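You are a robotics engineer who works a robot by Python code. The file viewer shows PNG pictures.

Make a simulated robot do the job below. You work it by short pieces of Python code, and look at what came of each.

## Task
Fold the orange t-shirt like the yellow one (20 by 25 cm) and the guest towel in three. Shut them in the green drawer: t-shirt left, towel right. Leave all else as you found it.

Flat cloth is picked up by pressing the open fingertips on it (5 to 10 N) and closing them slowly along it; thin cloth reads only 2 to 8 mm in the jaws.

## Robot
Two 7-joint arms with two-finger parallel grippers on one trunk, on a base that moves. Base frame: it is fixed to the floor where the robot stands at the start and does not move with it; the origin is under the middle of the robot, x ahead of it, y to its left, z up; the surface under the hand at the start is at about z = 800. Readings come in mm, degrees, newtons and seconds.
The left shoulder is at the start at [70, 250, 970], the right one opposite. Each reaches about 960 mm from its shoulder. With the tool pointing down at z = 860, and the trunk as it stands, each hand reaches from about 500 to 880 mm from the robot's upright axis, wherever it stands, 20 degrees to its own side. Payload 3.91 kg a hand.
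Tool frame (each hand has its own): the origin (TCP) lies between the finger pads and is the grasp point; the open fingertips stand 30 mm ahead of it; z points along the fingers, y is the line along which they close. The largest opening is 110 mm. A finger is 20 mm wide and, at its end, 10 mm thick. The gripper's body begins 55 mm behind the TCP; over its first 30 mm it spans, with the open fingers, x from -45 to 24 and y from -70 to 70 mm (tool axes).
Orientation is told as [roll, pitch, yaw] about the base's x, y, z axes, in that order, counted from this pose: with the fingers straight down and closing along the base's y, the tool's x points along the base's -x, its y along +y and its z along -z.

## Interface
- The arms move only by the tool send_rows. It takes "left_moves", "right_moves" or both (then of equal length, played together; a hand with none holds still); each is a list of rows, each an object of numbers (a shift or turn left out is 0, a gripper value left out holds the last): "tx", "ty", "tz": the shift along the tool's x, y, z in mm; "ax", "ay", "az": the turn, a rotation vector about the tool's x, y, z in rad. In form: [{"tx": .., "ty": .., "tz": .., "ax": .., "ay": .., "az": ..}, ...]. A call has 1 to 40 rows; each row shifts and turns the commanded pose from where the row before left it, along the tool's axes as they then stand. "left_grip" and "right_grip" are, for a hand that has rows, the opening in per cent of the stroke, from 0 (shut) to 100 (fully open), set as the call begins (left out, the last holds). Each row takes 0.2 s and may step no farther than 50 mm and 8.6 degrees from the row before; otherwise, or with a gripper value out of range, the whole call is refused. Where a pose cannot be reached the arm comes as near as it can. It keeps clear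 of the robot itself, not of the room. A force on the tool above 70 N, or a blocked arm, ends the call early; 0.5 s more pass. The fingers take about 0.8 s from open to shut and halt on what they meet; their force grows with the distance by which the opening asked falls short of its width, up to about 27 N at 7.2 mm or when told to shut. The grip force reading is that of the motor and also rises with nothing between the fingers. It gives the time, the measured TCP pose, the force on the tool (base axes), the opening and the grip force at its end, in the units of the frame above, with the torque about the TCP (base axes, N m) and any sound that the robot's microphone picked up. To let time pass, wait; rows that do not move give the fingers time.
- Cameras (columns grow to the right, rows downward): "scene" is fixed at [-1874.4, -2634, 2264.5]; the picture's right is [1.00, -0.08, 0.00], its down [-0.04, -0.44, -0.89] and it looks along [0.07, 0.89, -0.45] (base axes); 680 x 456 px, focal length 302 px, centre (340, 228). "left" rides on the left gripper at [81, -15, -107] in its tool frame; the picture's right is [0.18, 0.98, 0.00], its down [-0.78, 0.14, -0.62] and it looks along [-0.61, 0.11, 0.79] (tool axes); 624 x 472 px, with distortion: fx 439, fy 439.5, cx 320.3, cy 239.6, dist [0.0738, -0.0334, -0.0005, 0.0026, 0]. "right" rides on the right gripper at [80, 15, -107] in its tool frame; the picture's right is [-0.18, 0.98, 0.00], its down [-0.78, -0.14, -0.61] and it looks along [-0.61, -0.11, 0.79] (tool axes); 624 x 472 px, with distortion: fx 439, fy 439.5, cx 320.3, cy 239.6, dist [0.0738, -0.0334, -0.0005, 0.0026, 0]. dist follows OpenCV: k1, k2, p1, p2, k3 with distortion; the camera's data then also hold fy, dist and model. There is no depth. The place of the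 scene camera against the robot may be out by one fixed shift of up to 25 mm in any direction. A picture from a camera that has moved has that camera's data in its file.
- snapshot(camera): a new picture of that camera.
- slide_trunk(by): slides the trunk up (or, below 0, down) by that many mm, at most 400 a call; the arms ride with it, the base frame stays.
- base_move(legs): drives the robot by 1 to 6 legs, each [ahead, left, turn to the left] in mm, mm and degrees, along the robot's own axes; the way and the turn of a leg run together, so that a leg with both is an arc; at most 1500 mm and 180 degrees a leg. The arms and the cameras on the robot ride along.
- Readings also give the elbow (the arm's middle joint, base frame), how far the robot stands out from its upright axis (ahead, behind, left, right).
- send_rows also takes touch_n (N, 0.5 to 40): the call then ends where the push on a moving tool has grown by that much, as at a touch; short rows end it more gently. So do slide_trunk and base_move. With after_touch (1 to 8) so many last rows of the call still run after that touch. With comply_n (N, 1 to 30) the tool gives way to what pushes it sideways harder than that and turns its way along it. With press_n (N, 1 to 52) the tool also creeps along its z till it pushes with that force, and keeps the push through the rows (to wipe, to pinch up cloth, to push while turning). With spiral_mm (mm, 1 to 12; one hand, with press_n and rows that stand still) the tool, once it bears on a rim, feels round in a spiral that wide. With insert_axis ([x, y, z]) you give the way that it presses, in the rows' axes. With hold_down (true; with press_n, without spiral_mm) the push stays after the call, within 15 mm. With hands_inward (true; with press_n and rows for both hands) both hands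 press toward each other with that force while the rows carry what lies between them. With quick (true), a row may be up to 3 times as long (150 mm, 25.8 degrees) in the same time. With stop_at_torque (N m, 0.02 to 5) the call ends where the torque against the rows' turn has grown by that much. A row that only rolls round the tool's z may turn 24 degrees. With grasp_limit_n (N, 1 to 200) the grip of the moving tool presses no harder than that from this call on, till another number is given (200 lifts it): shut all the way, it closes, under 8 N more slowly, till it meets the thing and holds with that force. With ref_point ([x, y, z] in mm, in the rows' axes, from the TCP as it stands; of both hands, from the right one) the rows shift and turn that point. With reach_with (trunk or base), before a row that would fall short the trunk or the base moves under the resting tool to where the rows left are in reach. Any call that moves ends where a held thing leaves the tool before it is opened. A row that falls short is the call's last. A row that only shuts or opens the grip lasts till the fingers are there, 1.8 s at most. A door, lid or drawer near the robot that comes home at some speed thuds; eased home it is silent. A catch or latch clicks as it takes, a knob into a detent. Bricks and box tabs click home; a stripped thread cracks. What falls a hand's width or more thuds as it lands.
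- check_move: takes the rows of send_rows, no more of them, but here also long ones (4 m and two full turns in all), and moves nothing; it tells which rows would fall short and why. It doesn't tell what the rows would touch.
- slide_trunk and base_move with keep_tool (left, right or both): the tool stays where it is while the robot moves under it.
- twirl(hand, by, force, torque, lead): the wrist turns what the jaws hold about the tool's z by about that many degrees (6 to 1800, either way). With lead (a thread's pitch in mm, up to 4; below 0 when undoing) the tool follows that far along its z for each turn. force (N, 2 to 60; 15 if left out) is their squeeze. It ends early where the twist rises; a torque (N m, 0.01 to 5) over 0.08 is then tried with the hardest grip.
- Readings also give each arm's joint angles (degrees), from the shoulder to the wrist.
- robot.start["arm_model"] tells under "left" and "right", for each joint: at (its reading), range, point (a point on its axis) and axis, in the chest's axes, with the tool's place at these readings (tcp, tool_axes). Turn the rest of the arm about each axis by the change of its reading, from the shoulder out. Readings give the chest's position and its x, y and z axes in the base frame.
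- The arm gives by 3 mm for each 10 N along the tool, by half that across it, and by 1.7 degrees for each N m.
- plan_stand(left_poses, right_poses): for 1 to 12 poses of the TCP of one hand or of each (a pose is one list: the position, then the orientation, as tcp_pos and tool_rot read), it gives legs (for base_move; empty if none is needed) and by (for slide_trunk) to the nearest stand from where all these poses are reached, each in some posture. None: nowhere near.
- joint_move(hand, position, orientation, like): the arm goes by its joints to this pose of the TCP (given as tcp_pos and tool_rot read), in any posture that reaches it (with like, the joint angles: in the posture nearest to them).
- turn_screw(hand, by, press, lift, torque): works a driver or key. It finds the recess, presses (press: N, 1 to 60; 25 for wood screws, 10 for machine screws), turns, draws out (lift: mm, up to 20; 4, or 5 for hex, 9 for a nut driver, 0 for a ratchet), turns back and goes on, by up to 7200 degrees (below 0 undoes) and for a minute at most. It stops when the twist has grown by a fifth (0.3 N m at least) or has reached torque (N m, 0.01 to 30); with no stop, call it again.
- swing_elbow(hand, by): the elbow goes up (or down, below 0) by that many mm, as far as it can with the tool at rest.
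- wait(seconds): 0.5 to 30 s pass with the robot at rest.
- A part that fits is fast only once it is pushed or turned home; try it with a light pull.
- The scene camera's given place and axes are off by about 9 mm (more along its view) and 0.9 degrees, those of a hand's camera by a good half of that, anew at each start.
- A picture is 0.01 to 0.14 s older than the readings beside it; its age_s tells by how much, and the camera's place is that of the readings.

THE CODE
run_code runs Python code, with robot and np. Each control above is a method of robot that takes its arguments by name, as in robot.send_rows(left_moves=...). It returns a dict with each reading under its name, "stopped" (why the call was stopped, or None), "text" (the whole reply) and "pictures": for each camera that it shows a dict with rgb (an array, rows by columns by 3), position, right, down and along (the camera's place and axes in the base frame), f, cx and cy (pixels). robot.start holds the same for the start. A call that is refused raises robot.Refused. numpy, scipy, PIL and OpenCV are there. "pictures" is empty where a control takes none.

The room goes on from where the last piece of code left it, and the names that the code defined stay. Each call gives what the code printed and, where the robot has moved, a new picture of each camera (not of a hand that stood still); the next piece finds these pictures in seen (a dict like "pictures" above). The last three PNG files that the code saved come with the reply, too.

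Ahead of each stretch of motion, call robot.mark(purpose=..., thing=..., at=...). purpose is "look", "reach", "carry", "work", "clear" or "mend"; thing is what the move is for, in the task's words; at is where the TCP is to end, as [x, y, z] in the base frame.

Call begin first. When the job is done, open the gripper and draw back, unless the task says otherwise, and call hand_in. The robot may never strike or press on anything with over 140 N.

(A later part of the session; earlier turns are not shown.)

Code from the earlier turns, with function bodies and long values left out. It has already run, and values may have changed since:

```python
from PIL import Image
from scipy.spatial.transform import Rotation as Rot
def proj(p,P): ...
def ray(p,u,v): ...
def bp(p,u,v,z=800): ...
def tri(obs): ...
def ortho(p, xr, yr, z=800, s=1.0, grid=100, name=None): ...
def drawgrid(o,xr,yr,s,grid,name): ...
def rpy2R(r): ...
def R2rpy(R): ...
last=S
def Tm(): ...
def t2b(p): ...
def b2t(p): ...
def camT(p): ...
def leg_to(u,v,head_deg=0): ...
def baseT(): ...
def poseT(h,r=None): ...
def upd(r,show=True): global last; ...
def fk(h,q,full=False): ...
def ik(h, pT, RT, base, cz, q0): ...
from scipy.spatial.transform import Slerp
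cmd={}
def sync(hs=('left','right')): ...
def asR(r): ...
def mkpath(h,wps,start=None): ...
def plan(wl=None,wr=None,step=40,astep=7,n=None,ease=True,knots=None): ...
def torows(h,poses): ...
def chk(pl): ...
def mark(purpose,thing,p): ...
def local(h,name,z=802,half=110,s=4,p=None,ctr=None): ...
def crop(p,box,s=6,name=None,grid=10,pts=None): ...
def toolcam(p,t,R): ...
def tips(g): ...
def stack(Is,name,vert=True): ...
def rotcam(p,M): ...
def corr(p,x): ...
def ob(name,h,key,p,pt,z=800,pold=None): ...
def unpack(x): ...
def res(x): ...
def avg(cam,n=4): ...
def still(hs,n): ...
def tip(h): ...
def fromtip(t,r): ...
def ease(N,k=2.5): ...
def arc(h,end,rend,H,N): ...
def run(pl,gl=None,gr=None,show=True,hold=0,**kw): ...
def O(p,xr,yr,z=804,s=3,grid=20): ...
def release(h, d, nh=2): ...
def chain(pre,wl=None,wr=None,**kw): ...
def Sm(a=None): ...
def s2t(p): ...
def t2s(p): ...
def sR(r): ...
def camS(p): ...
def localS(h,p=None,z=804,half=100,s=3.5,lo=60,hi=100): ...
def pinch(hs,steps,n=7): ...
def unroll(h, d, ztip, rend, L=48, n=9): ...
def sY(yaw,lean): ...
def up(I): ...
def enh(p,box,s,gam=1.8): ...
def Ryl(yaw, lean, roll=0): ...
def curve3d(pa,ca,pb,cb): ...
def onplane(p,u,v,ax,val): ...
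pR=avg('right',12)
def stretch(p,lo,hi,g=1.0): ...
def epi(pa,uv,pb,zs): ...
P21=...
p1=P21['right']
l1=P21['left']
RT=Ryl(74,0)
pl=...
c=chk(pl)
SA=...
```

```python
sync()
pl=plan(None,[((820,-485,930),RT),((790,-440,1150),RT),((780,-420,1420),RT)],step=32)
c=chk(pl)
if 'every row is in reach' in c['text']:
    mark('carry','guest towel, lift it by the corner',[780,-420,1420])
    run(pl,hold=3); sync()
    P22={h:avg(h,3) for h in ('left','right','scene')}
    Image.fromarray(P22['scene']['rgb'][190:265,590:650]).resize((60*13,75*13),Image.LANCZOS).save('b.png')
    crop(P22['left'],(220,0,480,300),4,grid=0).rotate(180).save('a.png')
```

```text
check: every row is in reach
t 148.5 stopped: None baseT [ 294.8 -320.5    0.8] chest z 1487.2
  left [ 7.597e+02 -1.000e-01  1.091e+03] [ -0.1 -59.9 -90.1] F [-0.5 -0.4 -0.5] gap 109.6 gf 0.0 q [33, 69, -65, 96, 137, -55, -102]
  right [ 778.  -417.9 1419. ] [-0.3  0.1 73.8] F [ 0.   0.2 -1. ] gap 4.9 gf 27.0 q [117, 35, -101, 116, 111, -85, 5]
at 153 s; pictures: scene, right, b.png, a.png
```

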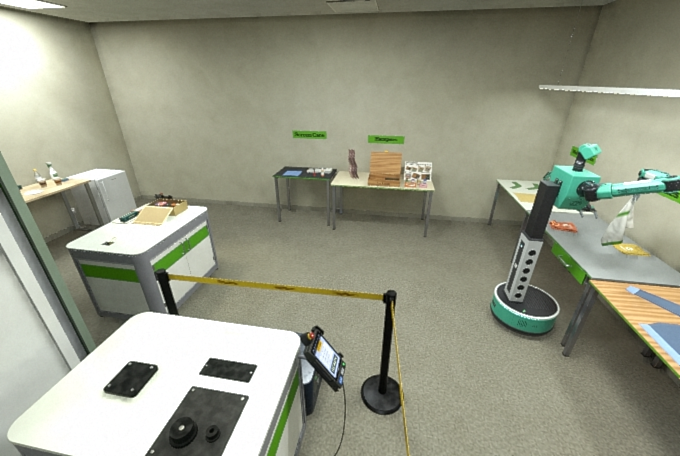

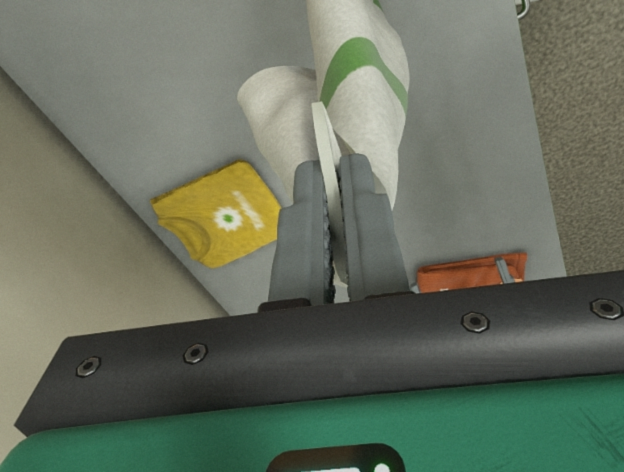

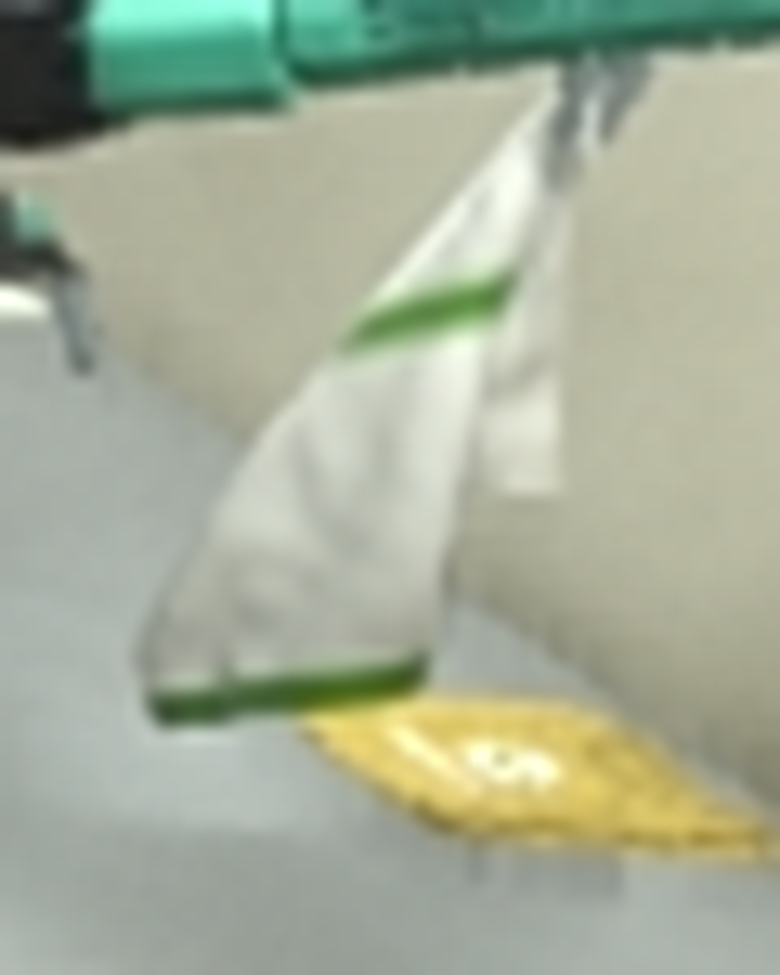

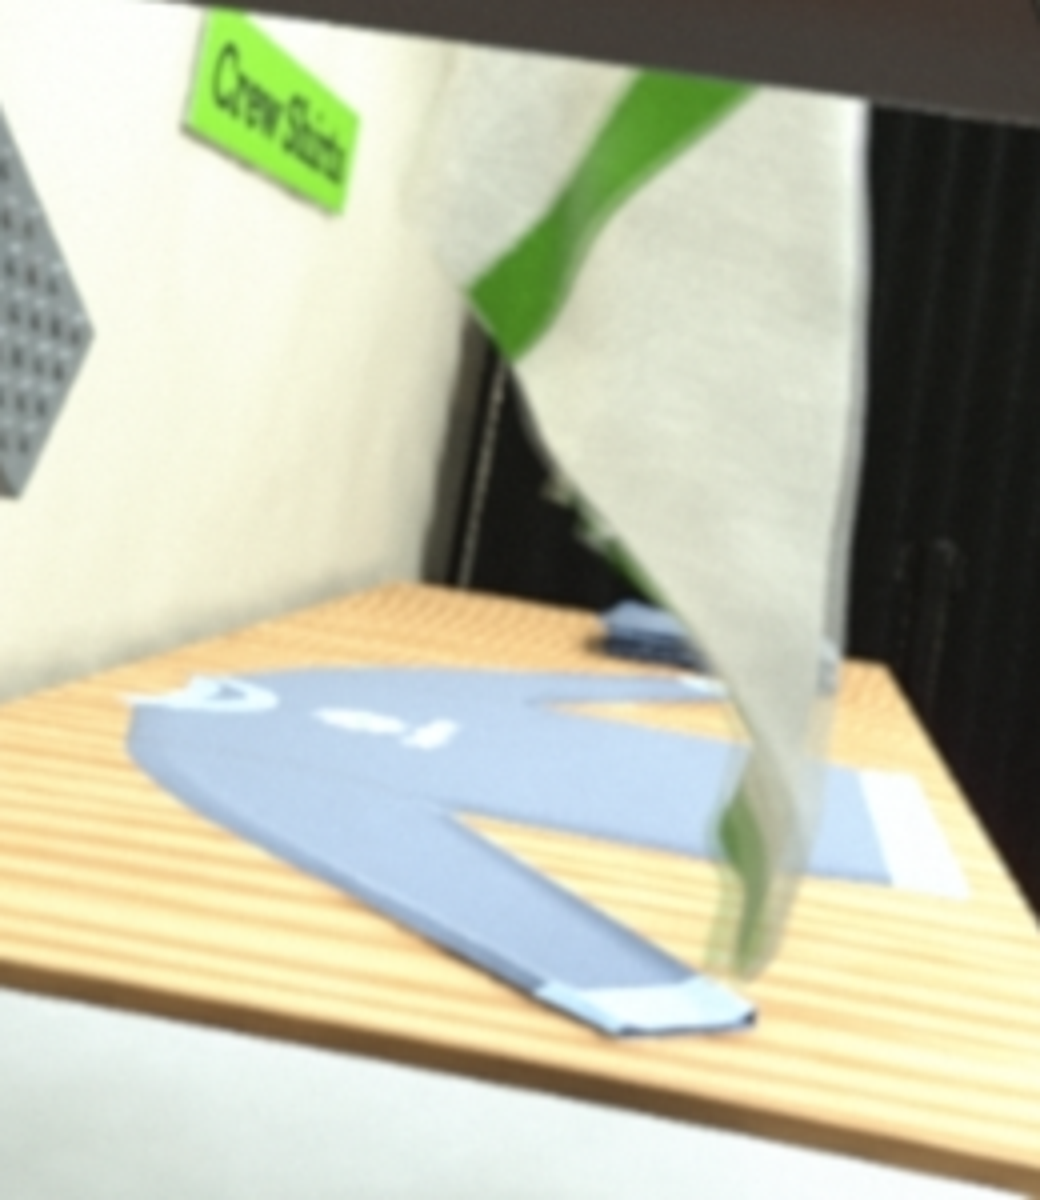

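```python
r=upd(robot.wait(seconds=2))
P22={h:avg(h,1) for h in ('left','right')};P22['scene']=avg('scene',4)
Image.fromarray(P22['scene']['rgb'][190:265,590:650]).resize((60*13,75*13),Image.LANCZOS).save('b.png')
crop(stretch(P22['left'],100,255,1.4),(240,20,460,300),4,'a.png',grid=20)
crop(P22['right'],(210,0,440,240),4,'c.png',grid=20)
```

```text
t 155.1 stopped: None baseT [ 294.8 -320.5    0.8] chest z 1487.2
  left [ 7.598e+02 -1.000e-01  1.091e+03] [ -0.1 -59.9 -90.1] F [-0.5 -0.2 -0.4] gap 109.6 gf 0.1 q [33, 69, -65, 96, 137, -55, -102]
  right [ 777.9 -417.7 1419.1] [-0.3  0.1 73.9] F [ 0.1  0.  -0.8] gap 4.9 gf 27.0 q [117, 35, -101, 116, 111, -85, 5]
at 155 s; pictures: scene, b.png, a.png, c.png
```

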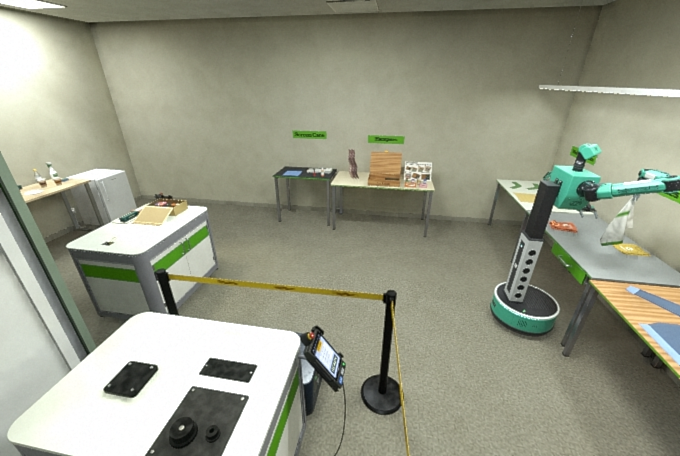

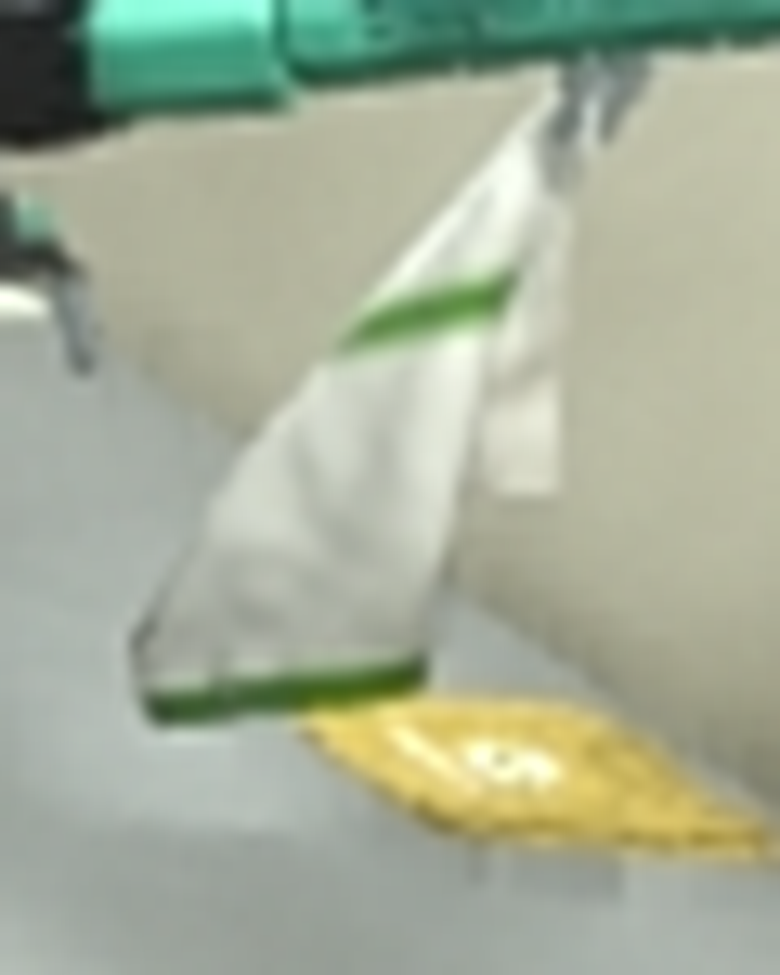

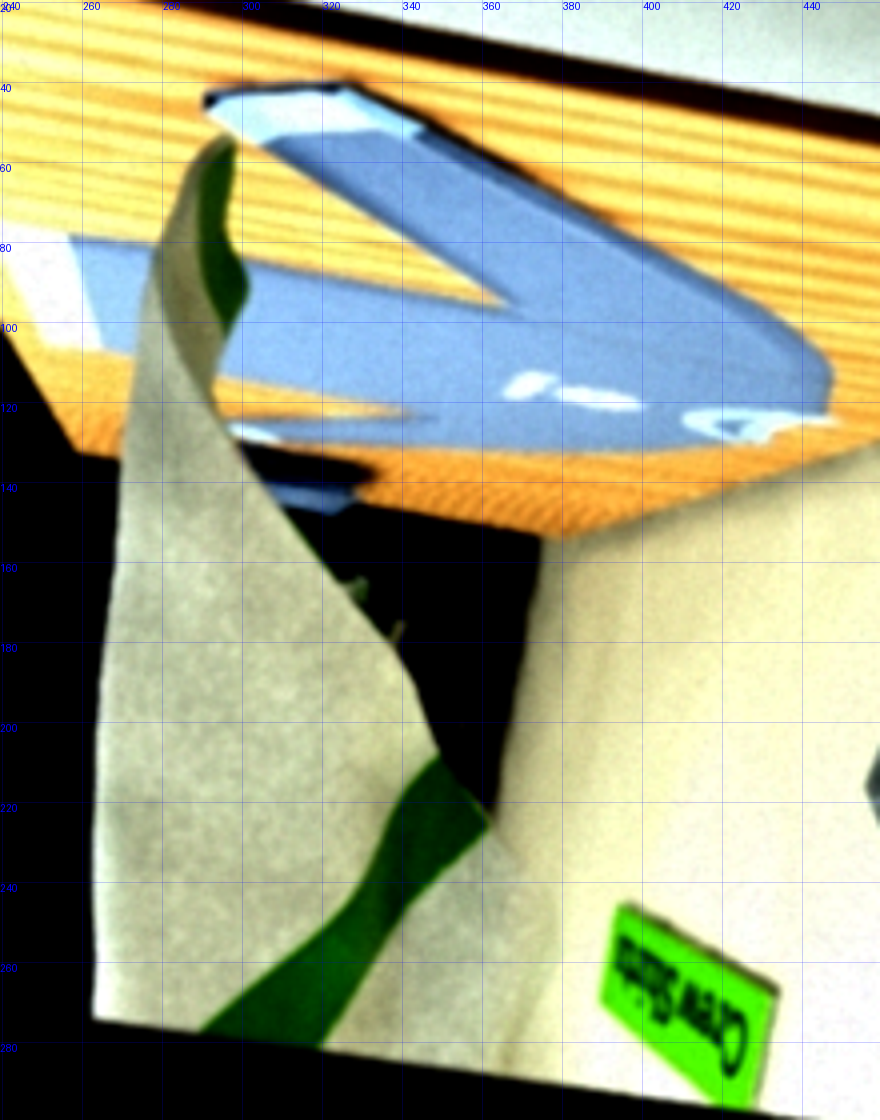

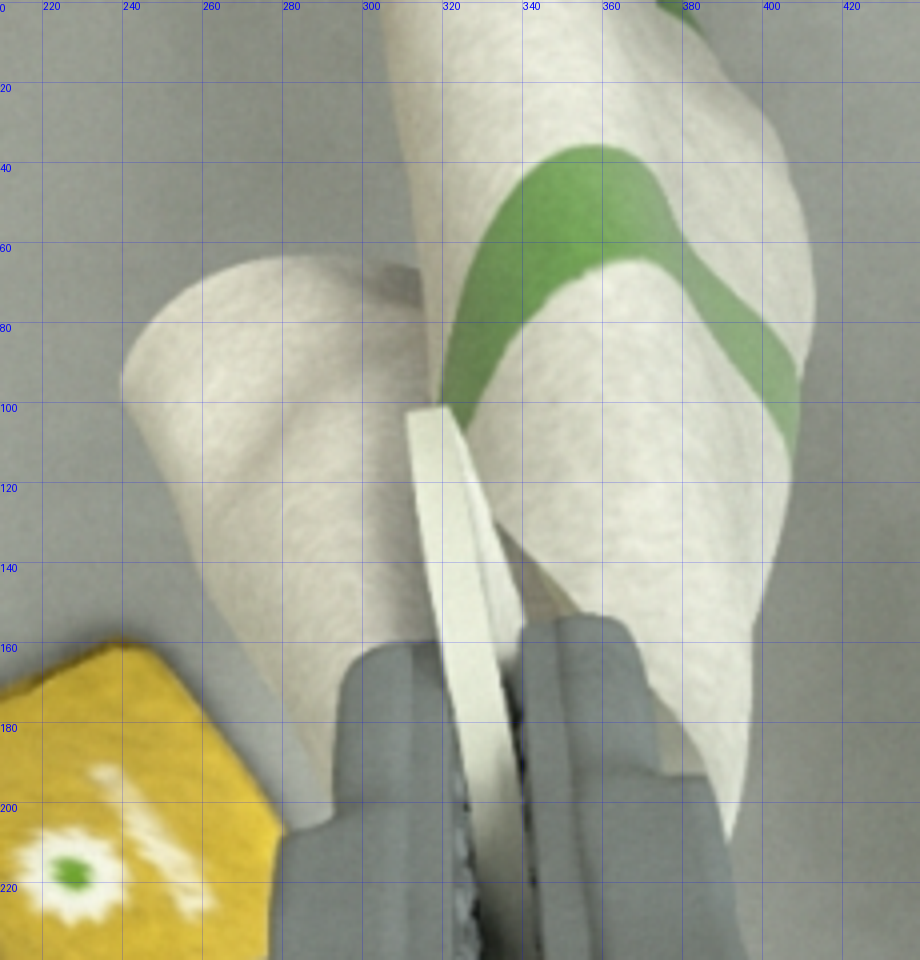

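```python
sync()
pl=plan([((780,-100,1280),Ryl(-90,36))],[((778,-420,1420),Ryl(164,0))],step=25,astep=4.5)
c=chk(pl)
if 'every row is in reach' in c['text']:
    mark('carry','guest towel, turn its second corner to the left hand',[778,-420,1420])
    run(pl,hold=8); sync()
    P23={h:avg(h,1) for h in ('left','right')};P23['scene']=avg('scene',4)
    Image.fromarray(P23['scene']['rgb'][190:265,590:650]).resize((60*12,75*12),Image.LANCZOS).save('b.png')
    crop(stretch(P23['left'],60,255,1.4),(200,0,470,300),4,grid=0).rotate(180).save('a.png')
```

```text
check: every row is in reach
t 161.8 stopped: None baseT [ 294.8 -320.5    0.8] chest z 1487.0
  left [ 780.7 -100.8 1279.7] [  0.1 -35.9 -90. ] F [-0.1  0.2 -0.4] gap 109.6 gf 0.1 q [65, 65, -68, 120, 103, -66, -43]
  right [ 778.1 -420.3 1418.9] [ 1.000e-01 -1.000e-01  1.639e+02] F [-0.   0.4 -0.8] gap 4.6 gf 27.3 q [109, 36, -92, 116, 108, -92, -83]
at 163 s; pictures: scene, right, left, b.png, a.png
```

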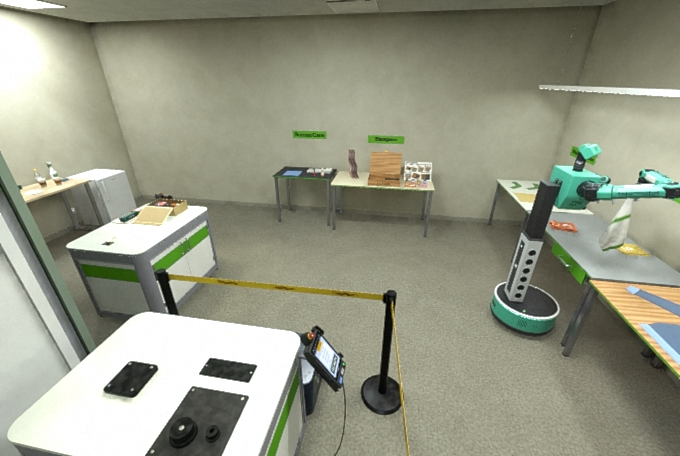

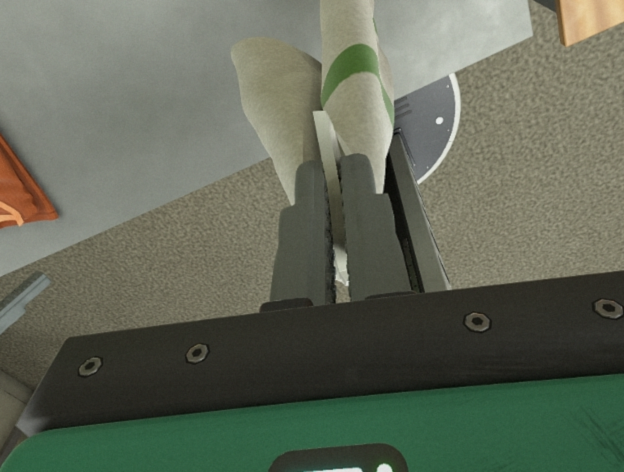

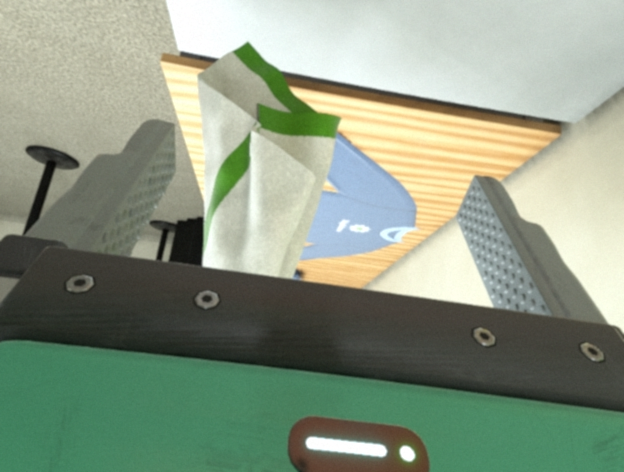

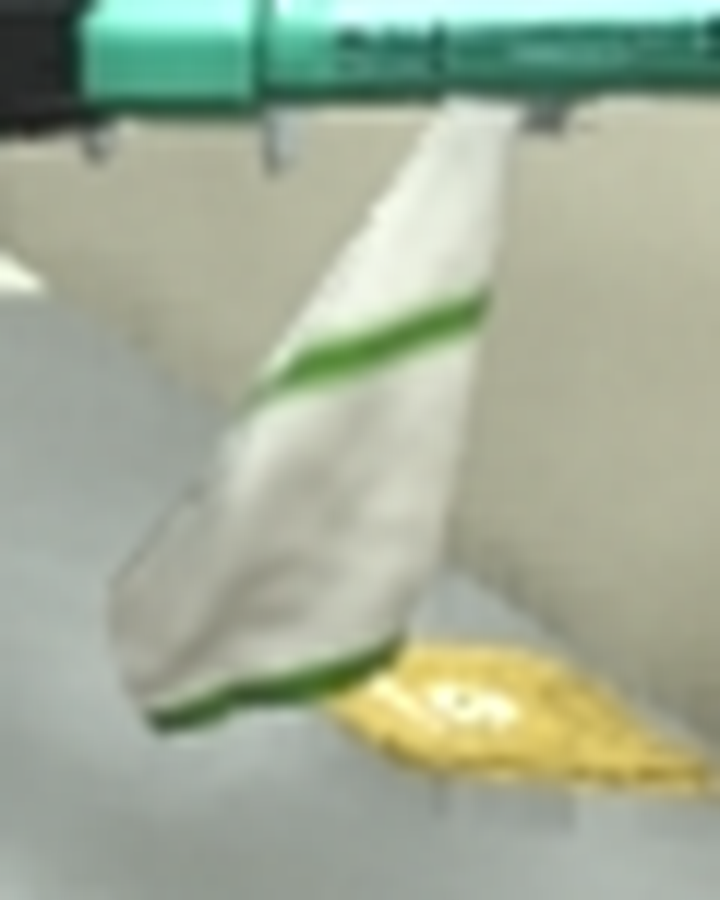

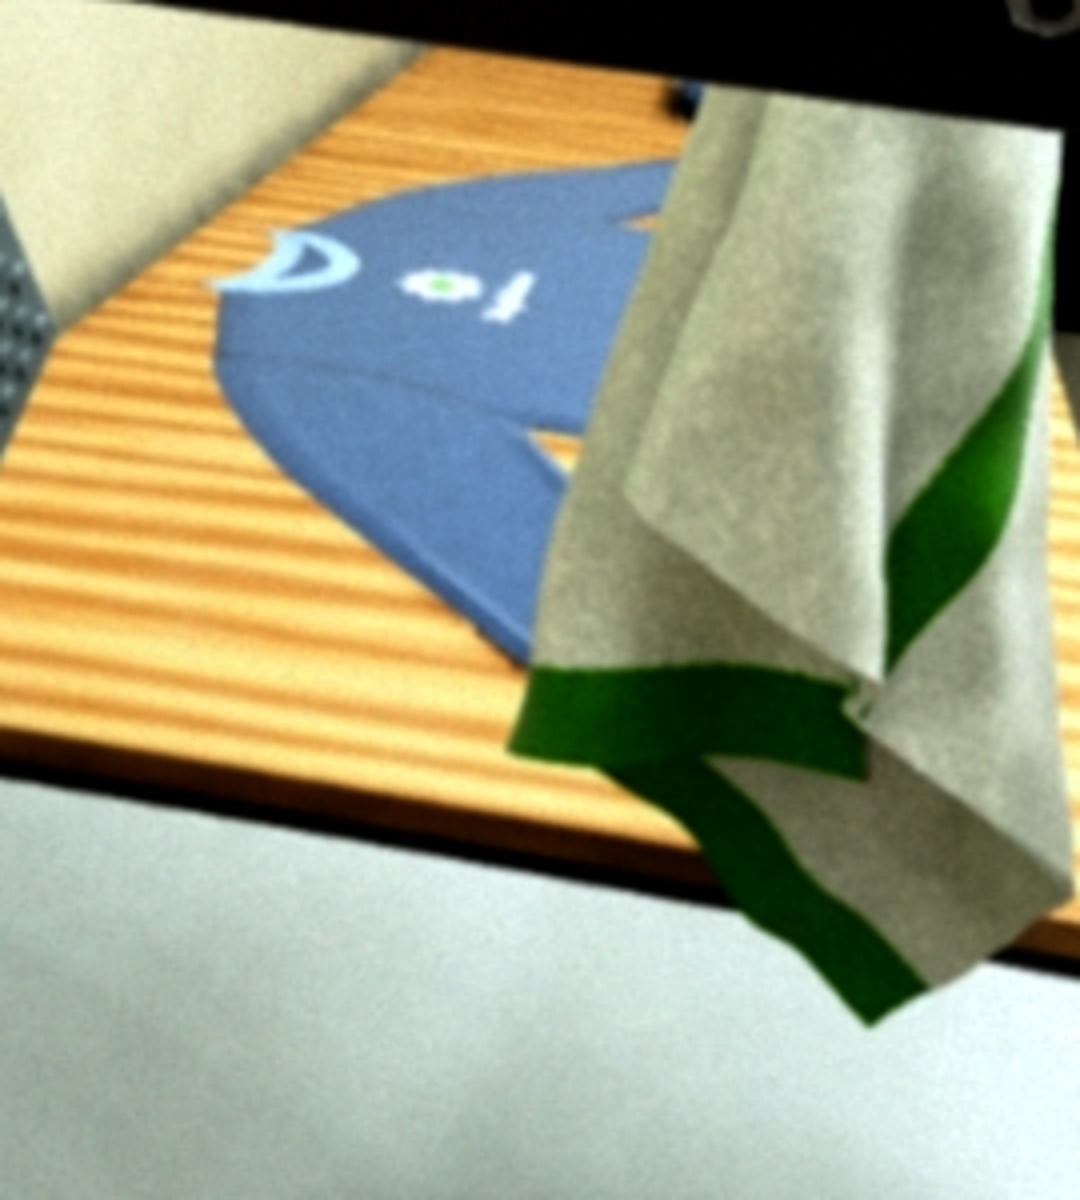

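```python
pL=avg('left',4);pR=avg('right',4);pS=avg('scene',4)
crop(stretch(pL,120,240,1.2),(235,100,355,285),7,'a.png',grid=10)
crop(stretch(pR,80,190,1.2),(215,20,345,215),6,'b.png',grid=10)
for uv in [(232,47),(250,38),(275,39),(320,65)]:
    print(uv,[(z,proj(pL,bp(pR,*uv,z)).round().tolist()) for z in (1100,1130,1160,1190,1220)])
print(tri([(pL,249,43),(pS,603.5,250.5)]),tri([(pL,341,117),(pS,623.5,243.5)]))
print(pL['position'],pR['position'])
```

```text
(232, 47) [(1100, [315.0, 115.0]), (1130, [315.0, 150.0]), (1160, [316.0, 184.0]), (1190, [316.0, 218.0]), (1220, [316.0, 252.0])]
(250, 38) [(1100, [312.0, 126.0]), (1130, [312.0, 158.0]), (1160, [313.0, 190.0]), (1190, [313.0, 222.0]), (1220, [314.0, 255.0])]
(275, 39) [(1100, [299.0, 134.0]), (1130, [300.0, 165.0]), (1160, [302.0, 195.0]), (1190, [303.0, 226.0]), (1220, [304.0, 257.0])]
(320, 65) [(1100, [261.0, 140.0]), (1130, [265.0, 169.0]), (1160, [268.0, 198.0]), (1190, [272.0, 228.0]), (1220, [276.0, 258.0])]
(array([ 695.85443473, -440.51257532,  946.5896383 ]), [array([-3.4, -3.3]), array([ 0.8, -0. ])]) (array([ 819.4983427 , -434.37641052, 1026.86620118]), [array([-3.1, -4. ]), array([ 0.9, -0.2])])
[ 765.76463243   29.28668845 1325.14404612] [ 857.34315822 -451.40971518 1529.25790428]
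at 163 s; pictures: a.png, b.png
```

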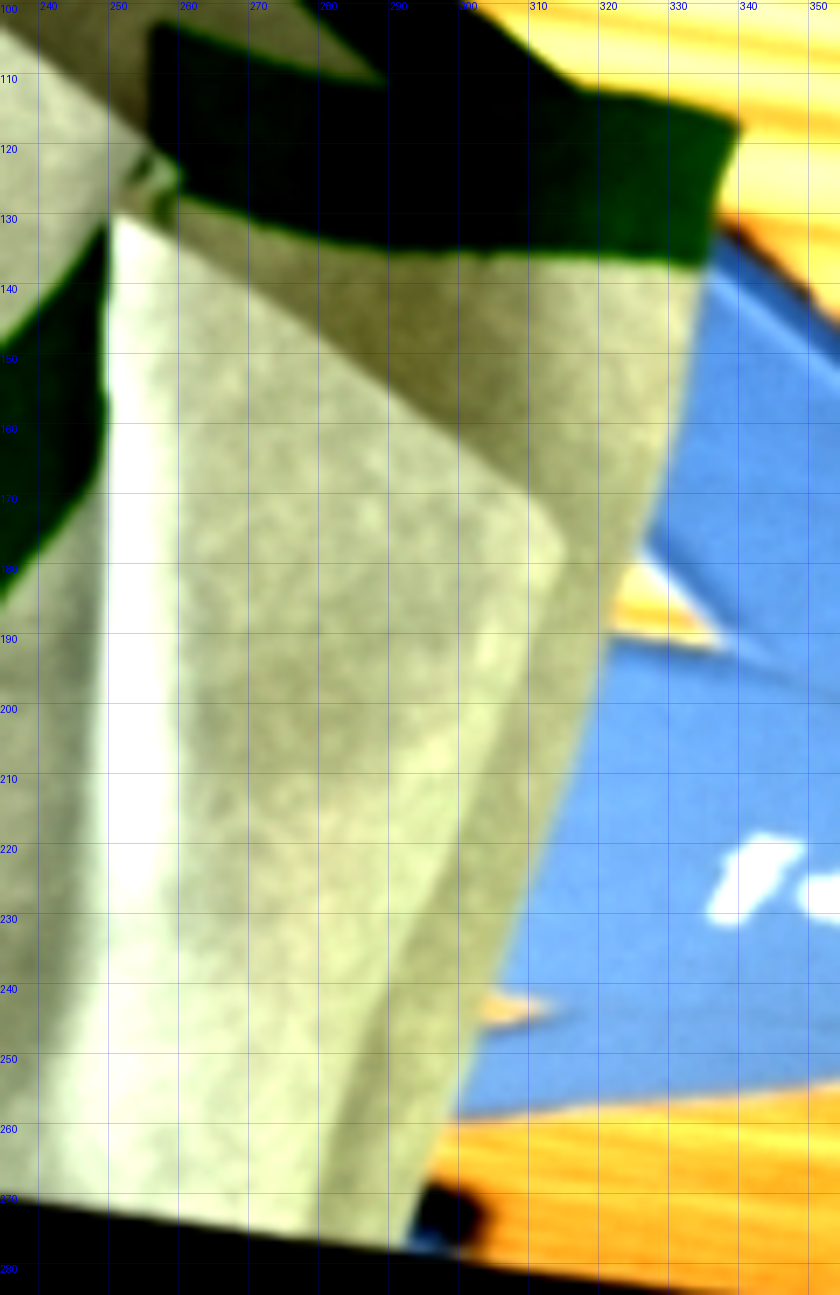

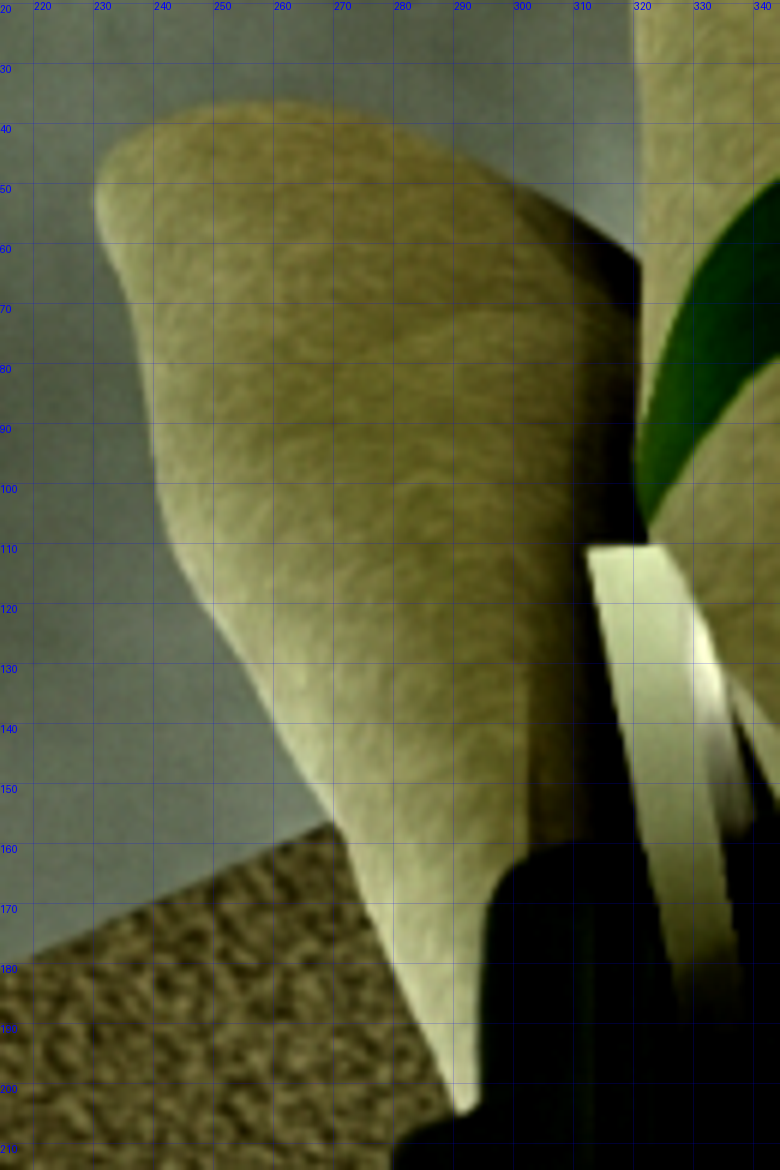

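```python
sync()
pl=plan([((758,-160,980),Ryl(-90,78))],[((778,-420,1420),Ryl(78,0))],step=22,astep=4.5)
c=chk(pl)
if 'every row is in reach' in c['text']:
    mark('reach','guest towel, lowest corner',[758,-160,980])
    run(pl,gl=70,hold=10); sync()
    P24={h:avg(h,1) for h in ('left','right')};P24['scene']=avg('scene',4)
    Image.fromarray(P24['scene']['rgb'][190:265,580:650]).resize((70*12,75*12),Image.LANCZOS).save('b.png')
    crop(stretch(P24['left'],40,255,1.2),(200,0,470,300),4,'a.png',grid=20)
```

```text
check: every row is in reach
t 169.9 stopped: None baseT [ 294.8 -320.5    0.8] chest z 1487.4
  left [ 757.9 -160.3  980.1] [  0.9 -78.  -90.7] F [-0.6  0.2 -0.2] gap 76.7 gf 0.0 q [20, 42, -56, 80, 139, -55, -115]
  right [ 778.2 -421.5 1421. ] [-0.  -0.1 78.1] F [ 0.  -0.1 -1. ] gap 4.6 gf 26.7 q [116, 35, -100, 116, 111, -86, 0]
at 171 s; pictures: scene, right, left, b.png, a.png
```

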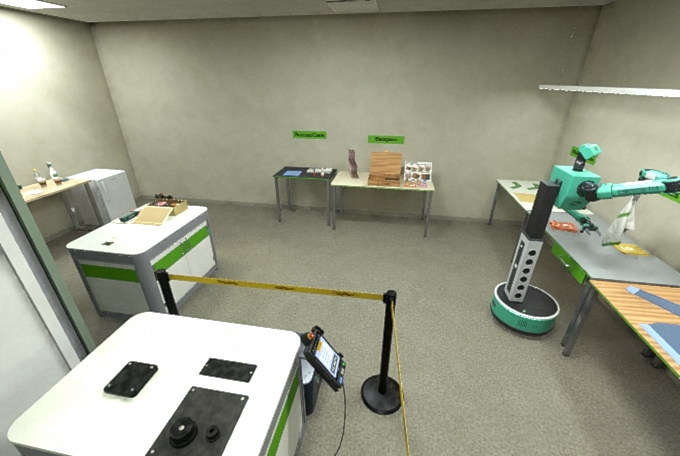

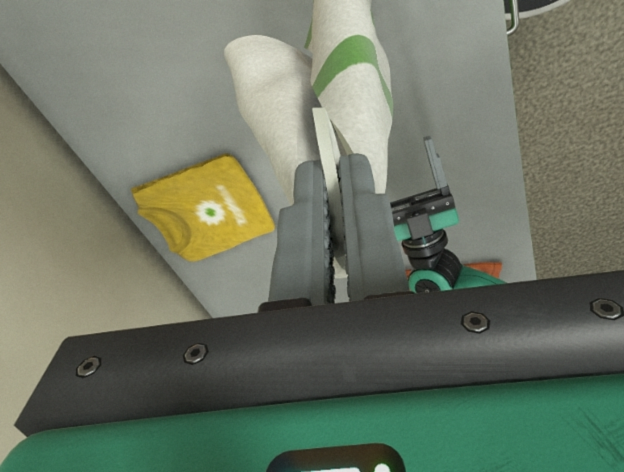

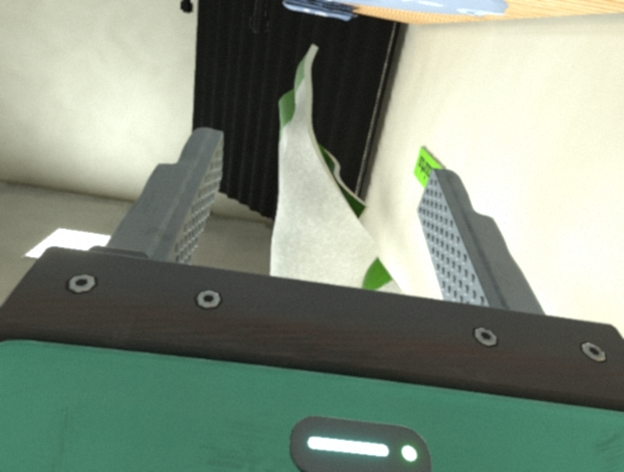

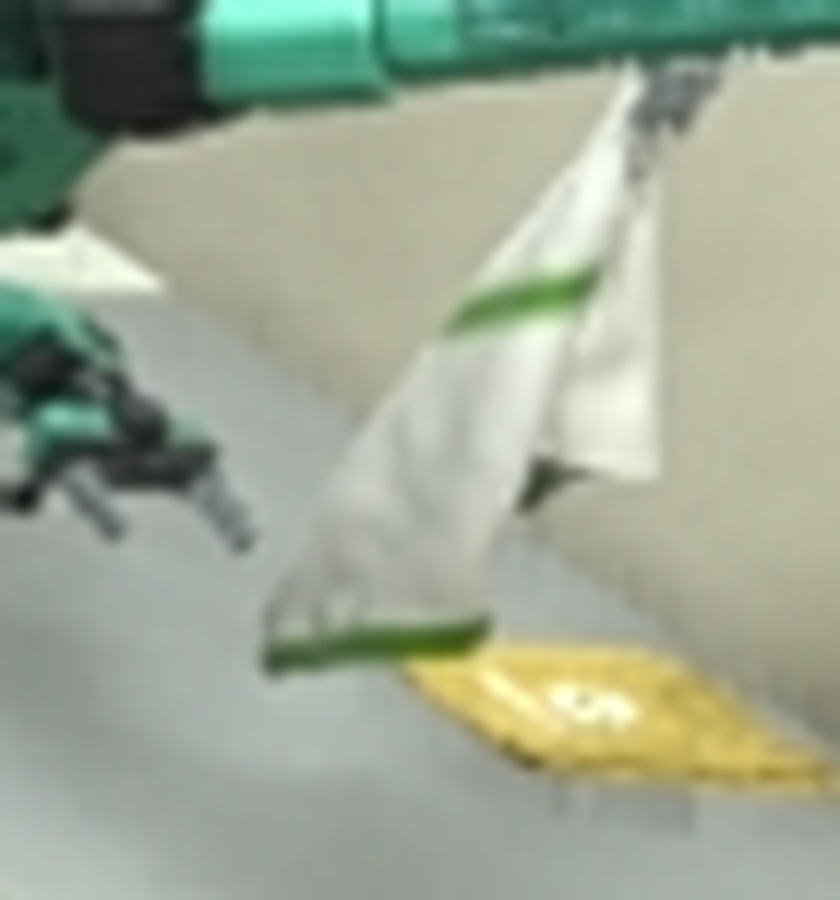

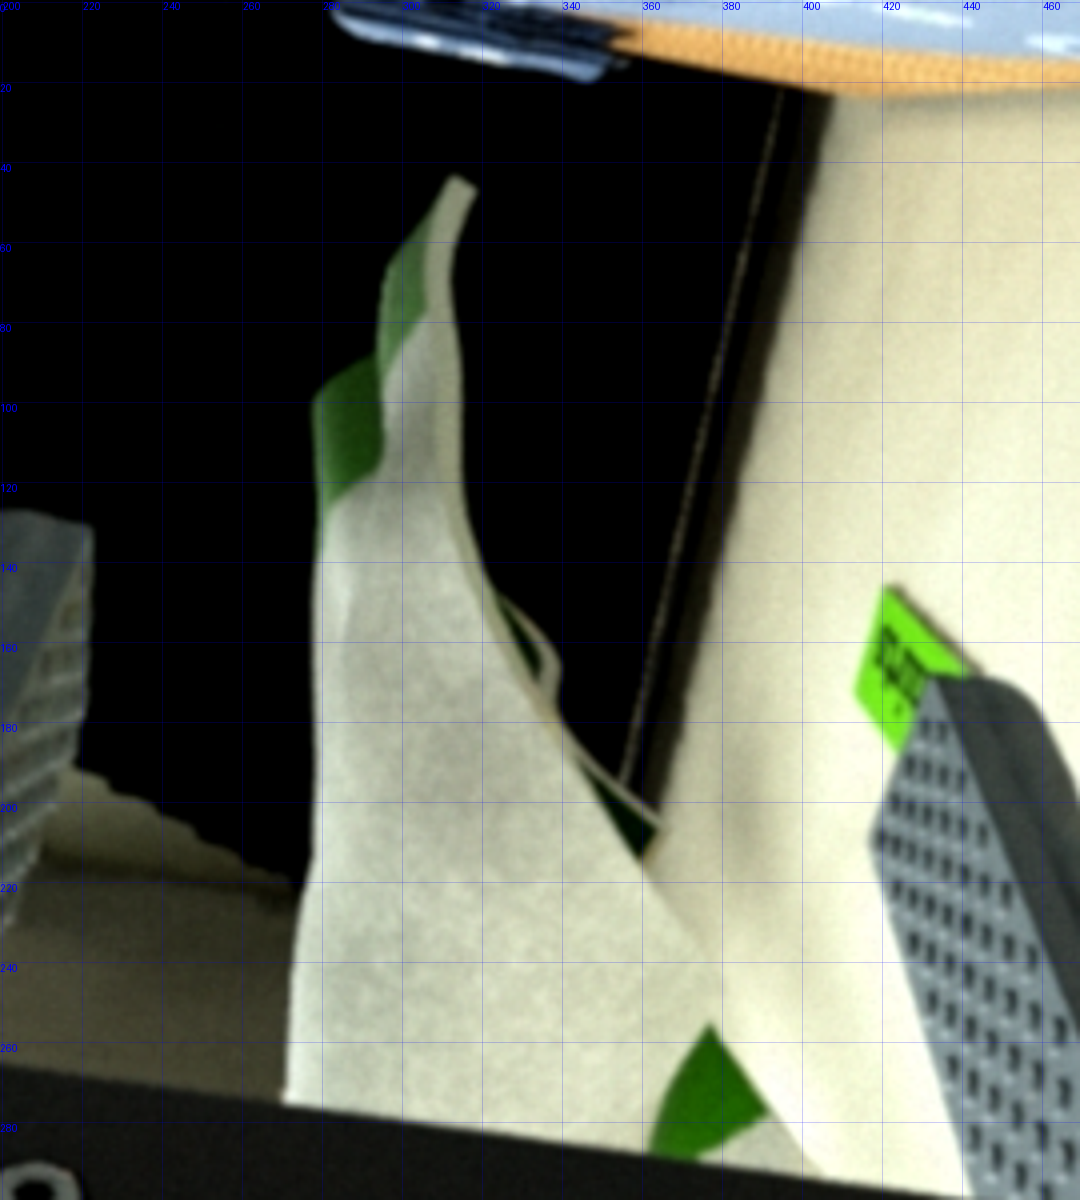

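```python
pL=avg('left',1);pS=P24['scene']
t,R=poseT('left');g=last['left_finger_gap']/2+5
pred=proj(pS,np.array([t+R@[0,s*g,30] for s in (-1,1)]));print(pred.round(1))
ob_=np.array([[580+118/12-.5,190+535/12-.5],[580+246/12-.5,190+546/12-.5]]);off=(ob_-pred).mean(0);print(ob_-pred)
G=np.array([580+270/12-.5,190+673/12-.5])-off
print(tri([(P24['left'],315.5,45),(pS,*G)]))
m=(pL['rgb'][30:130,290:335].mean(-1)>90);ys,xs=np.nonzero(m);print('tip now',xs[ys==ys.min()].mean()+290,ys.min()+30)
for v in (-300,-320,-340,-360): print(v,[onplane(P24['left'],*uv,1,v).round() for uv in [(315.5,45),(309,78),(312,120)]])
```

```text
[[592.  234.4]
 [602.6 235.2]]
[[-2.65136849 -0.31934024]
 [-2.63422288 -0.20272952]]
(array([ 751.86661509, -338.70010682,  939.99389034]), [array([0.6, 1.7]), array([-0.1,  0.1])])
tip now 312.5 44
-300 [array([ 750., -300.,  938.]), array([ 750., -300.,  955.]), array([ 755., -300.,  977.])]
-320 [array([ 751., -320.,  938.]), array([ 750., -320.,  957.]), array([ 756., -320.,  981.])]
-340 [array([ 751., -340.,  939.]), array([ 751., -340.,  959.]), array([ 757., -340.,  985.])]
-360 [array([ 752., -360.,  940.]), array([ 751., -360.,  961.]), array([ 758., -360.,  989.])]
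at 171 s; pictures: none, as the robot has not moved
```

```python
sync()
RL=Ryl(-90,80)
mark('reach','guest towel, lowest corner',[753,-328,968])
run(plan([((753,-262,976),RL)],None,step=25),gl=50);sync()
pL2=avg('left',1)
crop(stretch(pL2,40,255,1.2),(200,0,470,300),3,'a.png',grid=20)
```

```text
t 172.6 stopped: None baseT [ 294.8 -320.5    0.8] chest z 1487.7
  left [ 753.8 -260.9  976. ] [ -1.4 -79.6 -88.5] F [-0.5  0.5 -0.3] gap 54.5 gf 0.1 q [22, 34, -61, 81, 136, -47, -112]
  right [ 778.2 -422.1 1420.9] [-0.  -0.1 78.1] F [ 0.   0.2 -0.7] gap 4.6 gf 27.1 q [116, 35, -100, 116, 111, -86, 0]
at 173 s; pictures: scene, left, a.png
```

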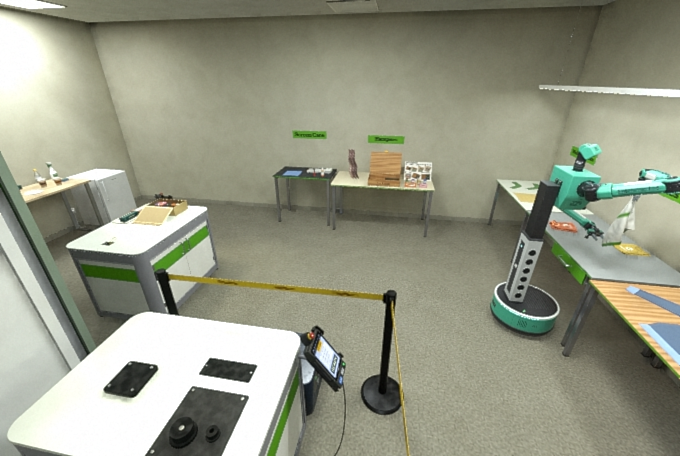

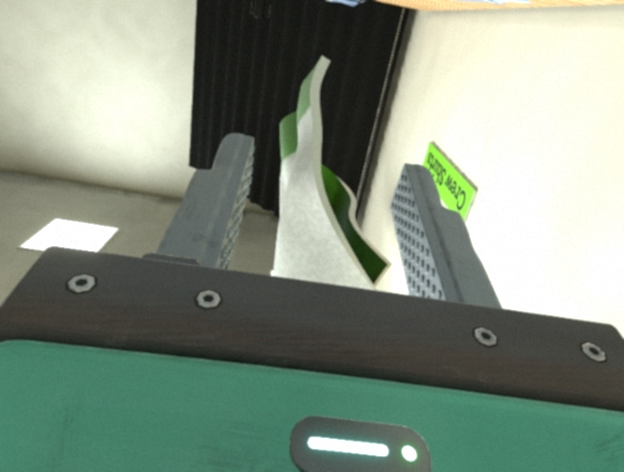

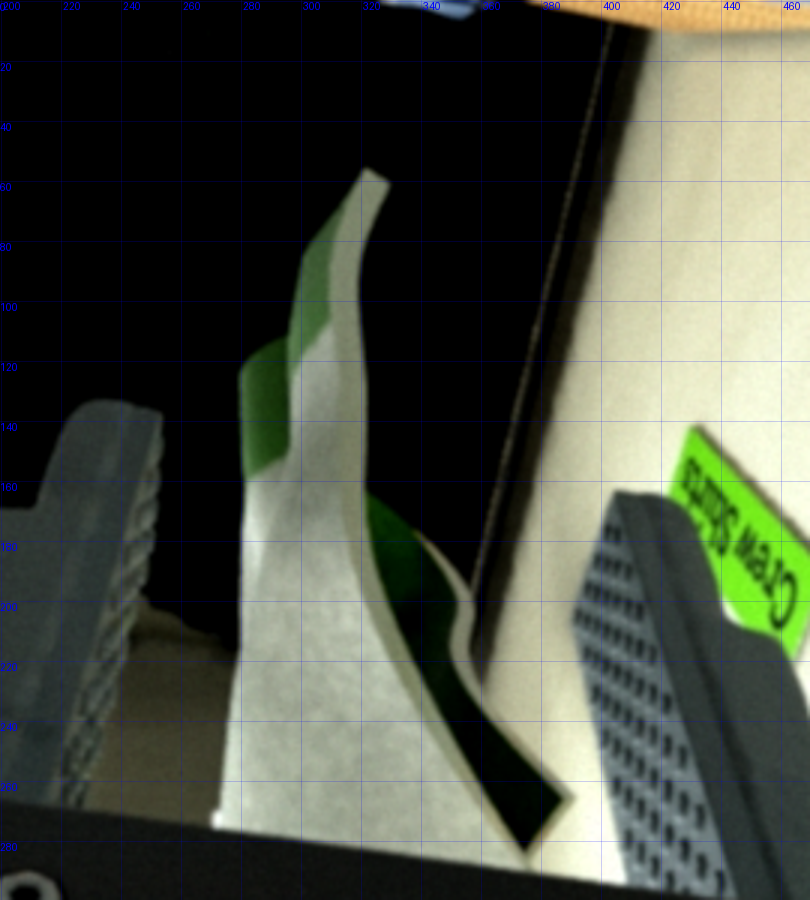

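```python
print([onplane(pL2,*uv,1,v).round() for uv,v in [((325.5,58),-340),((314,108),-328),((318,160),-312)]])
run(plan([((753,-331,968),RL)],None,step=20),show=False)
r=run(still(['left'],6),gl=0);sync()
```

```text
[array([ 749., -340.,  937.]), array([ 747., -328.,  956.]), array([ 752., -312.,  973.])]
t 176.7 stopped: None baseT [ 294.8 -320.5    0.8] chest z 1487.0
  left [ 752.3 -330.9  968.4] [  0.  -80.1 -90. ] F [-0.6  0.3 -0.2] gap 3.5 gf 27.0 q [22, 27, -63, 78, 133, -43, -111]
  right [ 778.  -422.3 1420.7] [ 0.  -0.2 78.1] F [-0.1  0.3 -0.9] gap 4.6 gf 27.3 q [116, 35, -100, 116, 111, -86, 0]
at 177 s; pictures: scene, left
```

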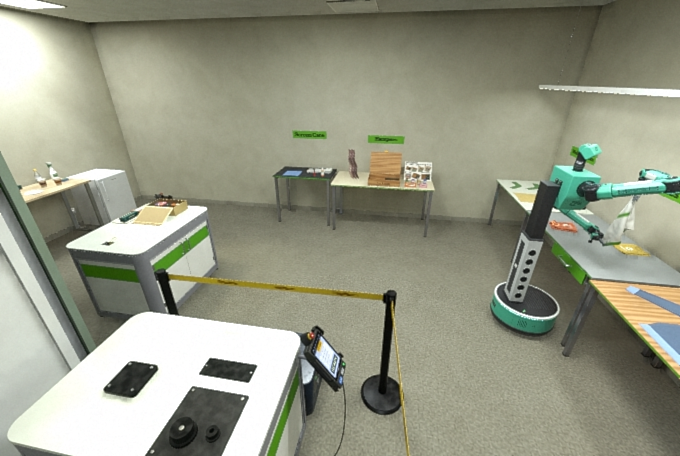

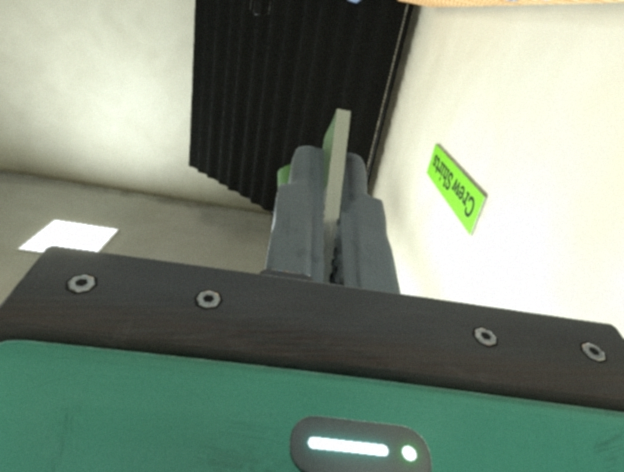

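```python
sync()
def padc(h): p,R=cmd[h]; return p+15*R[:,2]
a0,b0=padc('right'),padc('left');d0=b0-a0;m0=(a0+b0)/2;L0=np.linalg.norm(d0);ang0=np.arctan2(-d0[2],d0[1]);print(L0,np.degrees(ang0))
m1=np.array([810,-320,1160.]);N=22;pl={'left':[],'right':[]}
slL=Slerp([0,1],Rot.from_matrix(np.array([cmd['left'][1],Ryl(-90,0)])));slR=Slerp([0,1],Rot.from_matrix(np.array([cmd['right'][1],Ryl(90,0)])))
for s in np.clip(ease(N),0,1):
    a=ang0*(1-s);L=L0+(440-L0)*s-14*np.sin(np.pi*s);du=d0[0]*(1-s);h_=np.sqrt(L*L-du*du)
    d=np.array([du,h_*np.cos(a),-h_*np.sin(a)]);m=m0+(m1-m0)*s
    for h,sg,sl in (('left',1,slL),('right',-1,slR)):
        R=sl(s).as_matrix();pl[h].append((m+sg*d/2-15*R[:,2],R))
c=chk(pl)
if 'every row is in reach' in c['text']:
    mark('work','guest towel, open it by its diagonal',pl['left'][-1][0])
    run(pl,hold=4); sync()
    P25={h:avg(h,1) for h in ('left','right')};P25['scene']=avg('scene',4)
    Image.fromarray(P25['scene']['rgb'][195:270,575:655]).resize((80*12,75*12),Image.LANCZOS).save('b.png')
```

```text
447.24354944844384 80.11811946274948
check: every row is in reach
t 183.5 stopped: None baseT [ 294.8 -320.5    0.8] chest z 1486.3
  left [ 810.8  -99.9 1174. ] [  0.1  -0.1 -90.2] F [-0.1  0.3 -0.1] gap 3.5 gf 27.4 q [82, 48, -99, 113, 79, -78, -25]
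  right [ 809.7 -539.2 1176.1] [-0.3  0.  89.8] F [-0.1  0.2 -0.2] gap 4.6 gf 26.7 q [96, 48, -116, 115, 84, -68, -22]
at 184 s; pictures: scene, right, left, b.png
```

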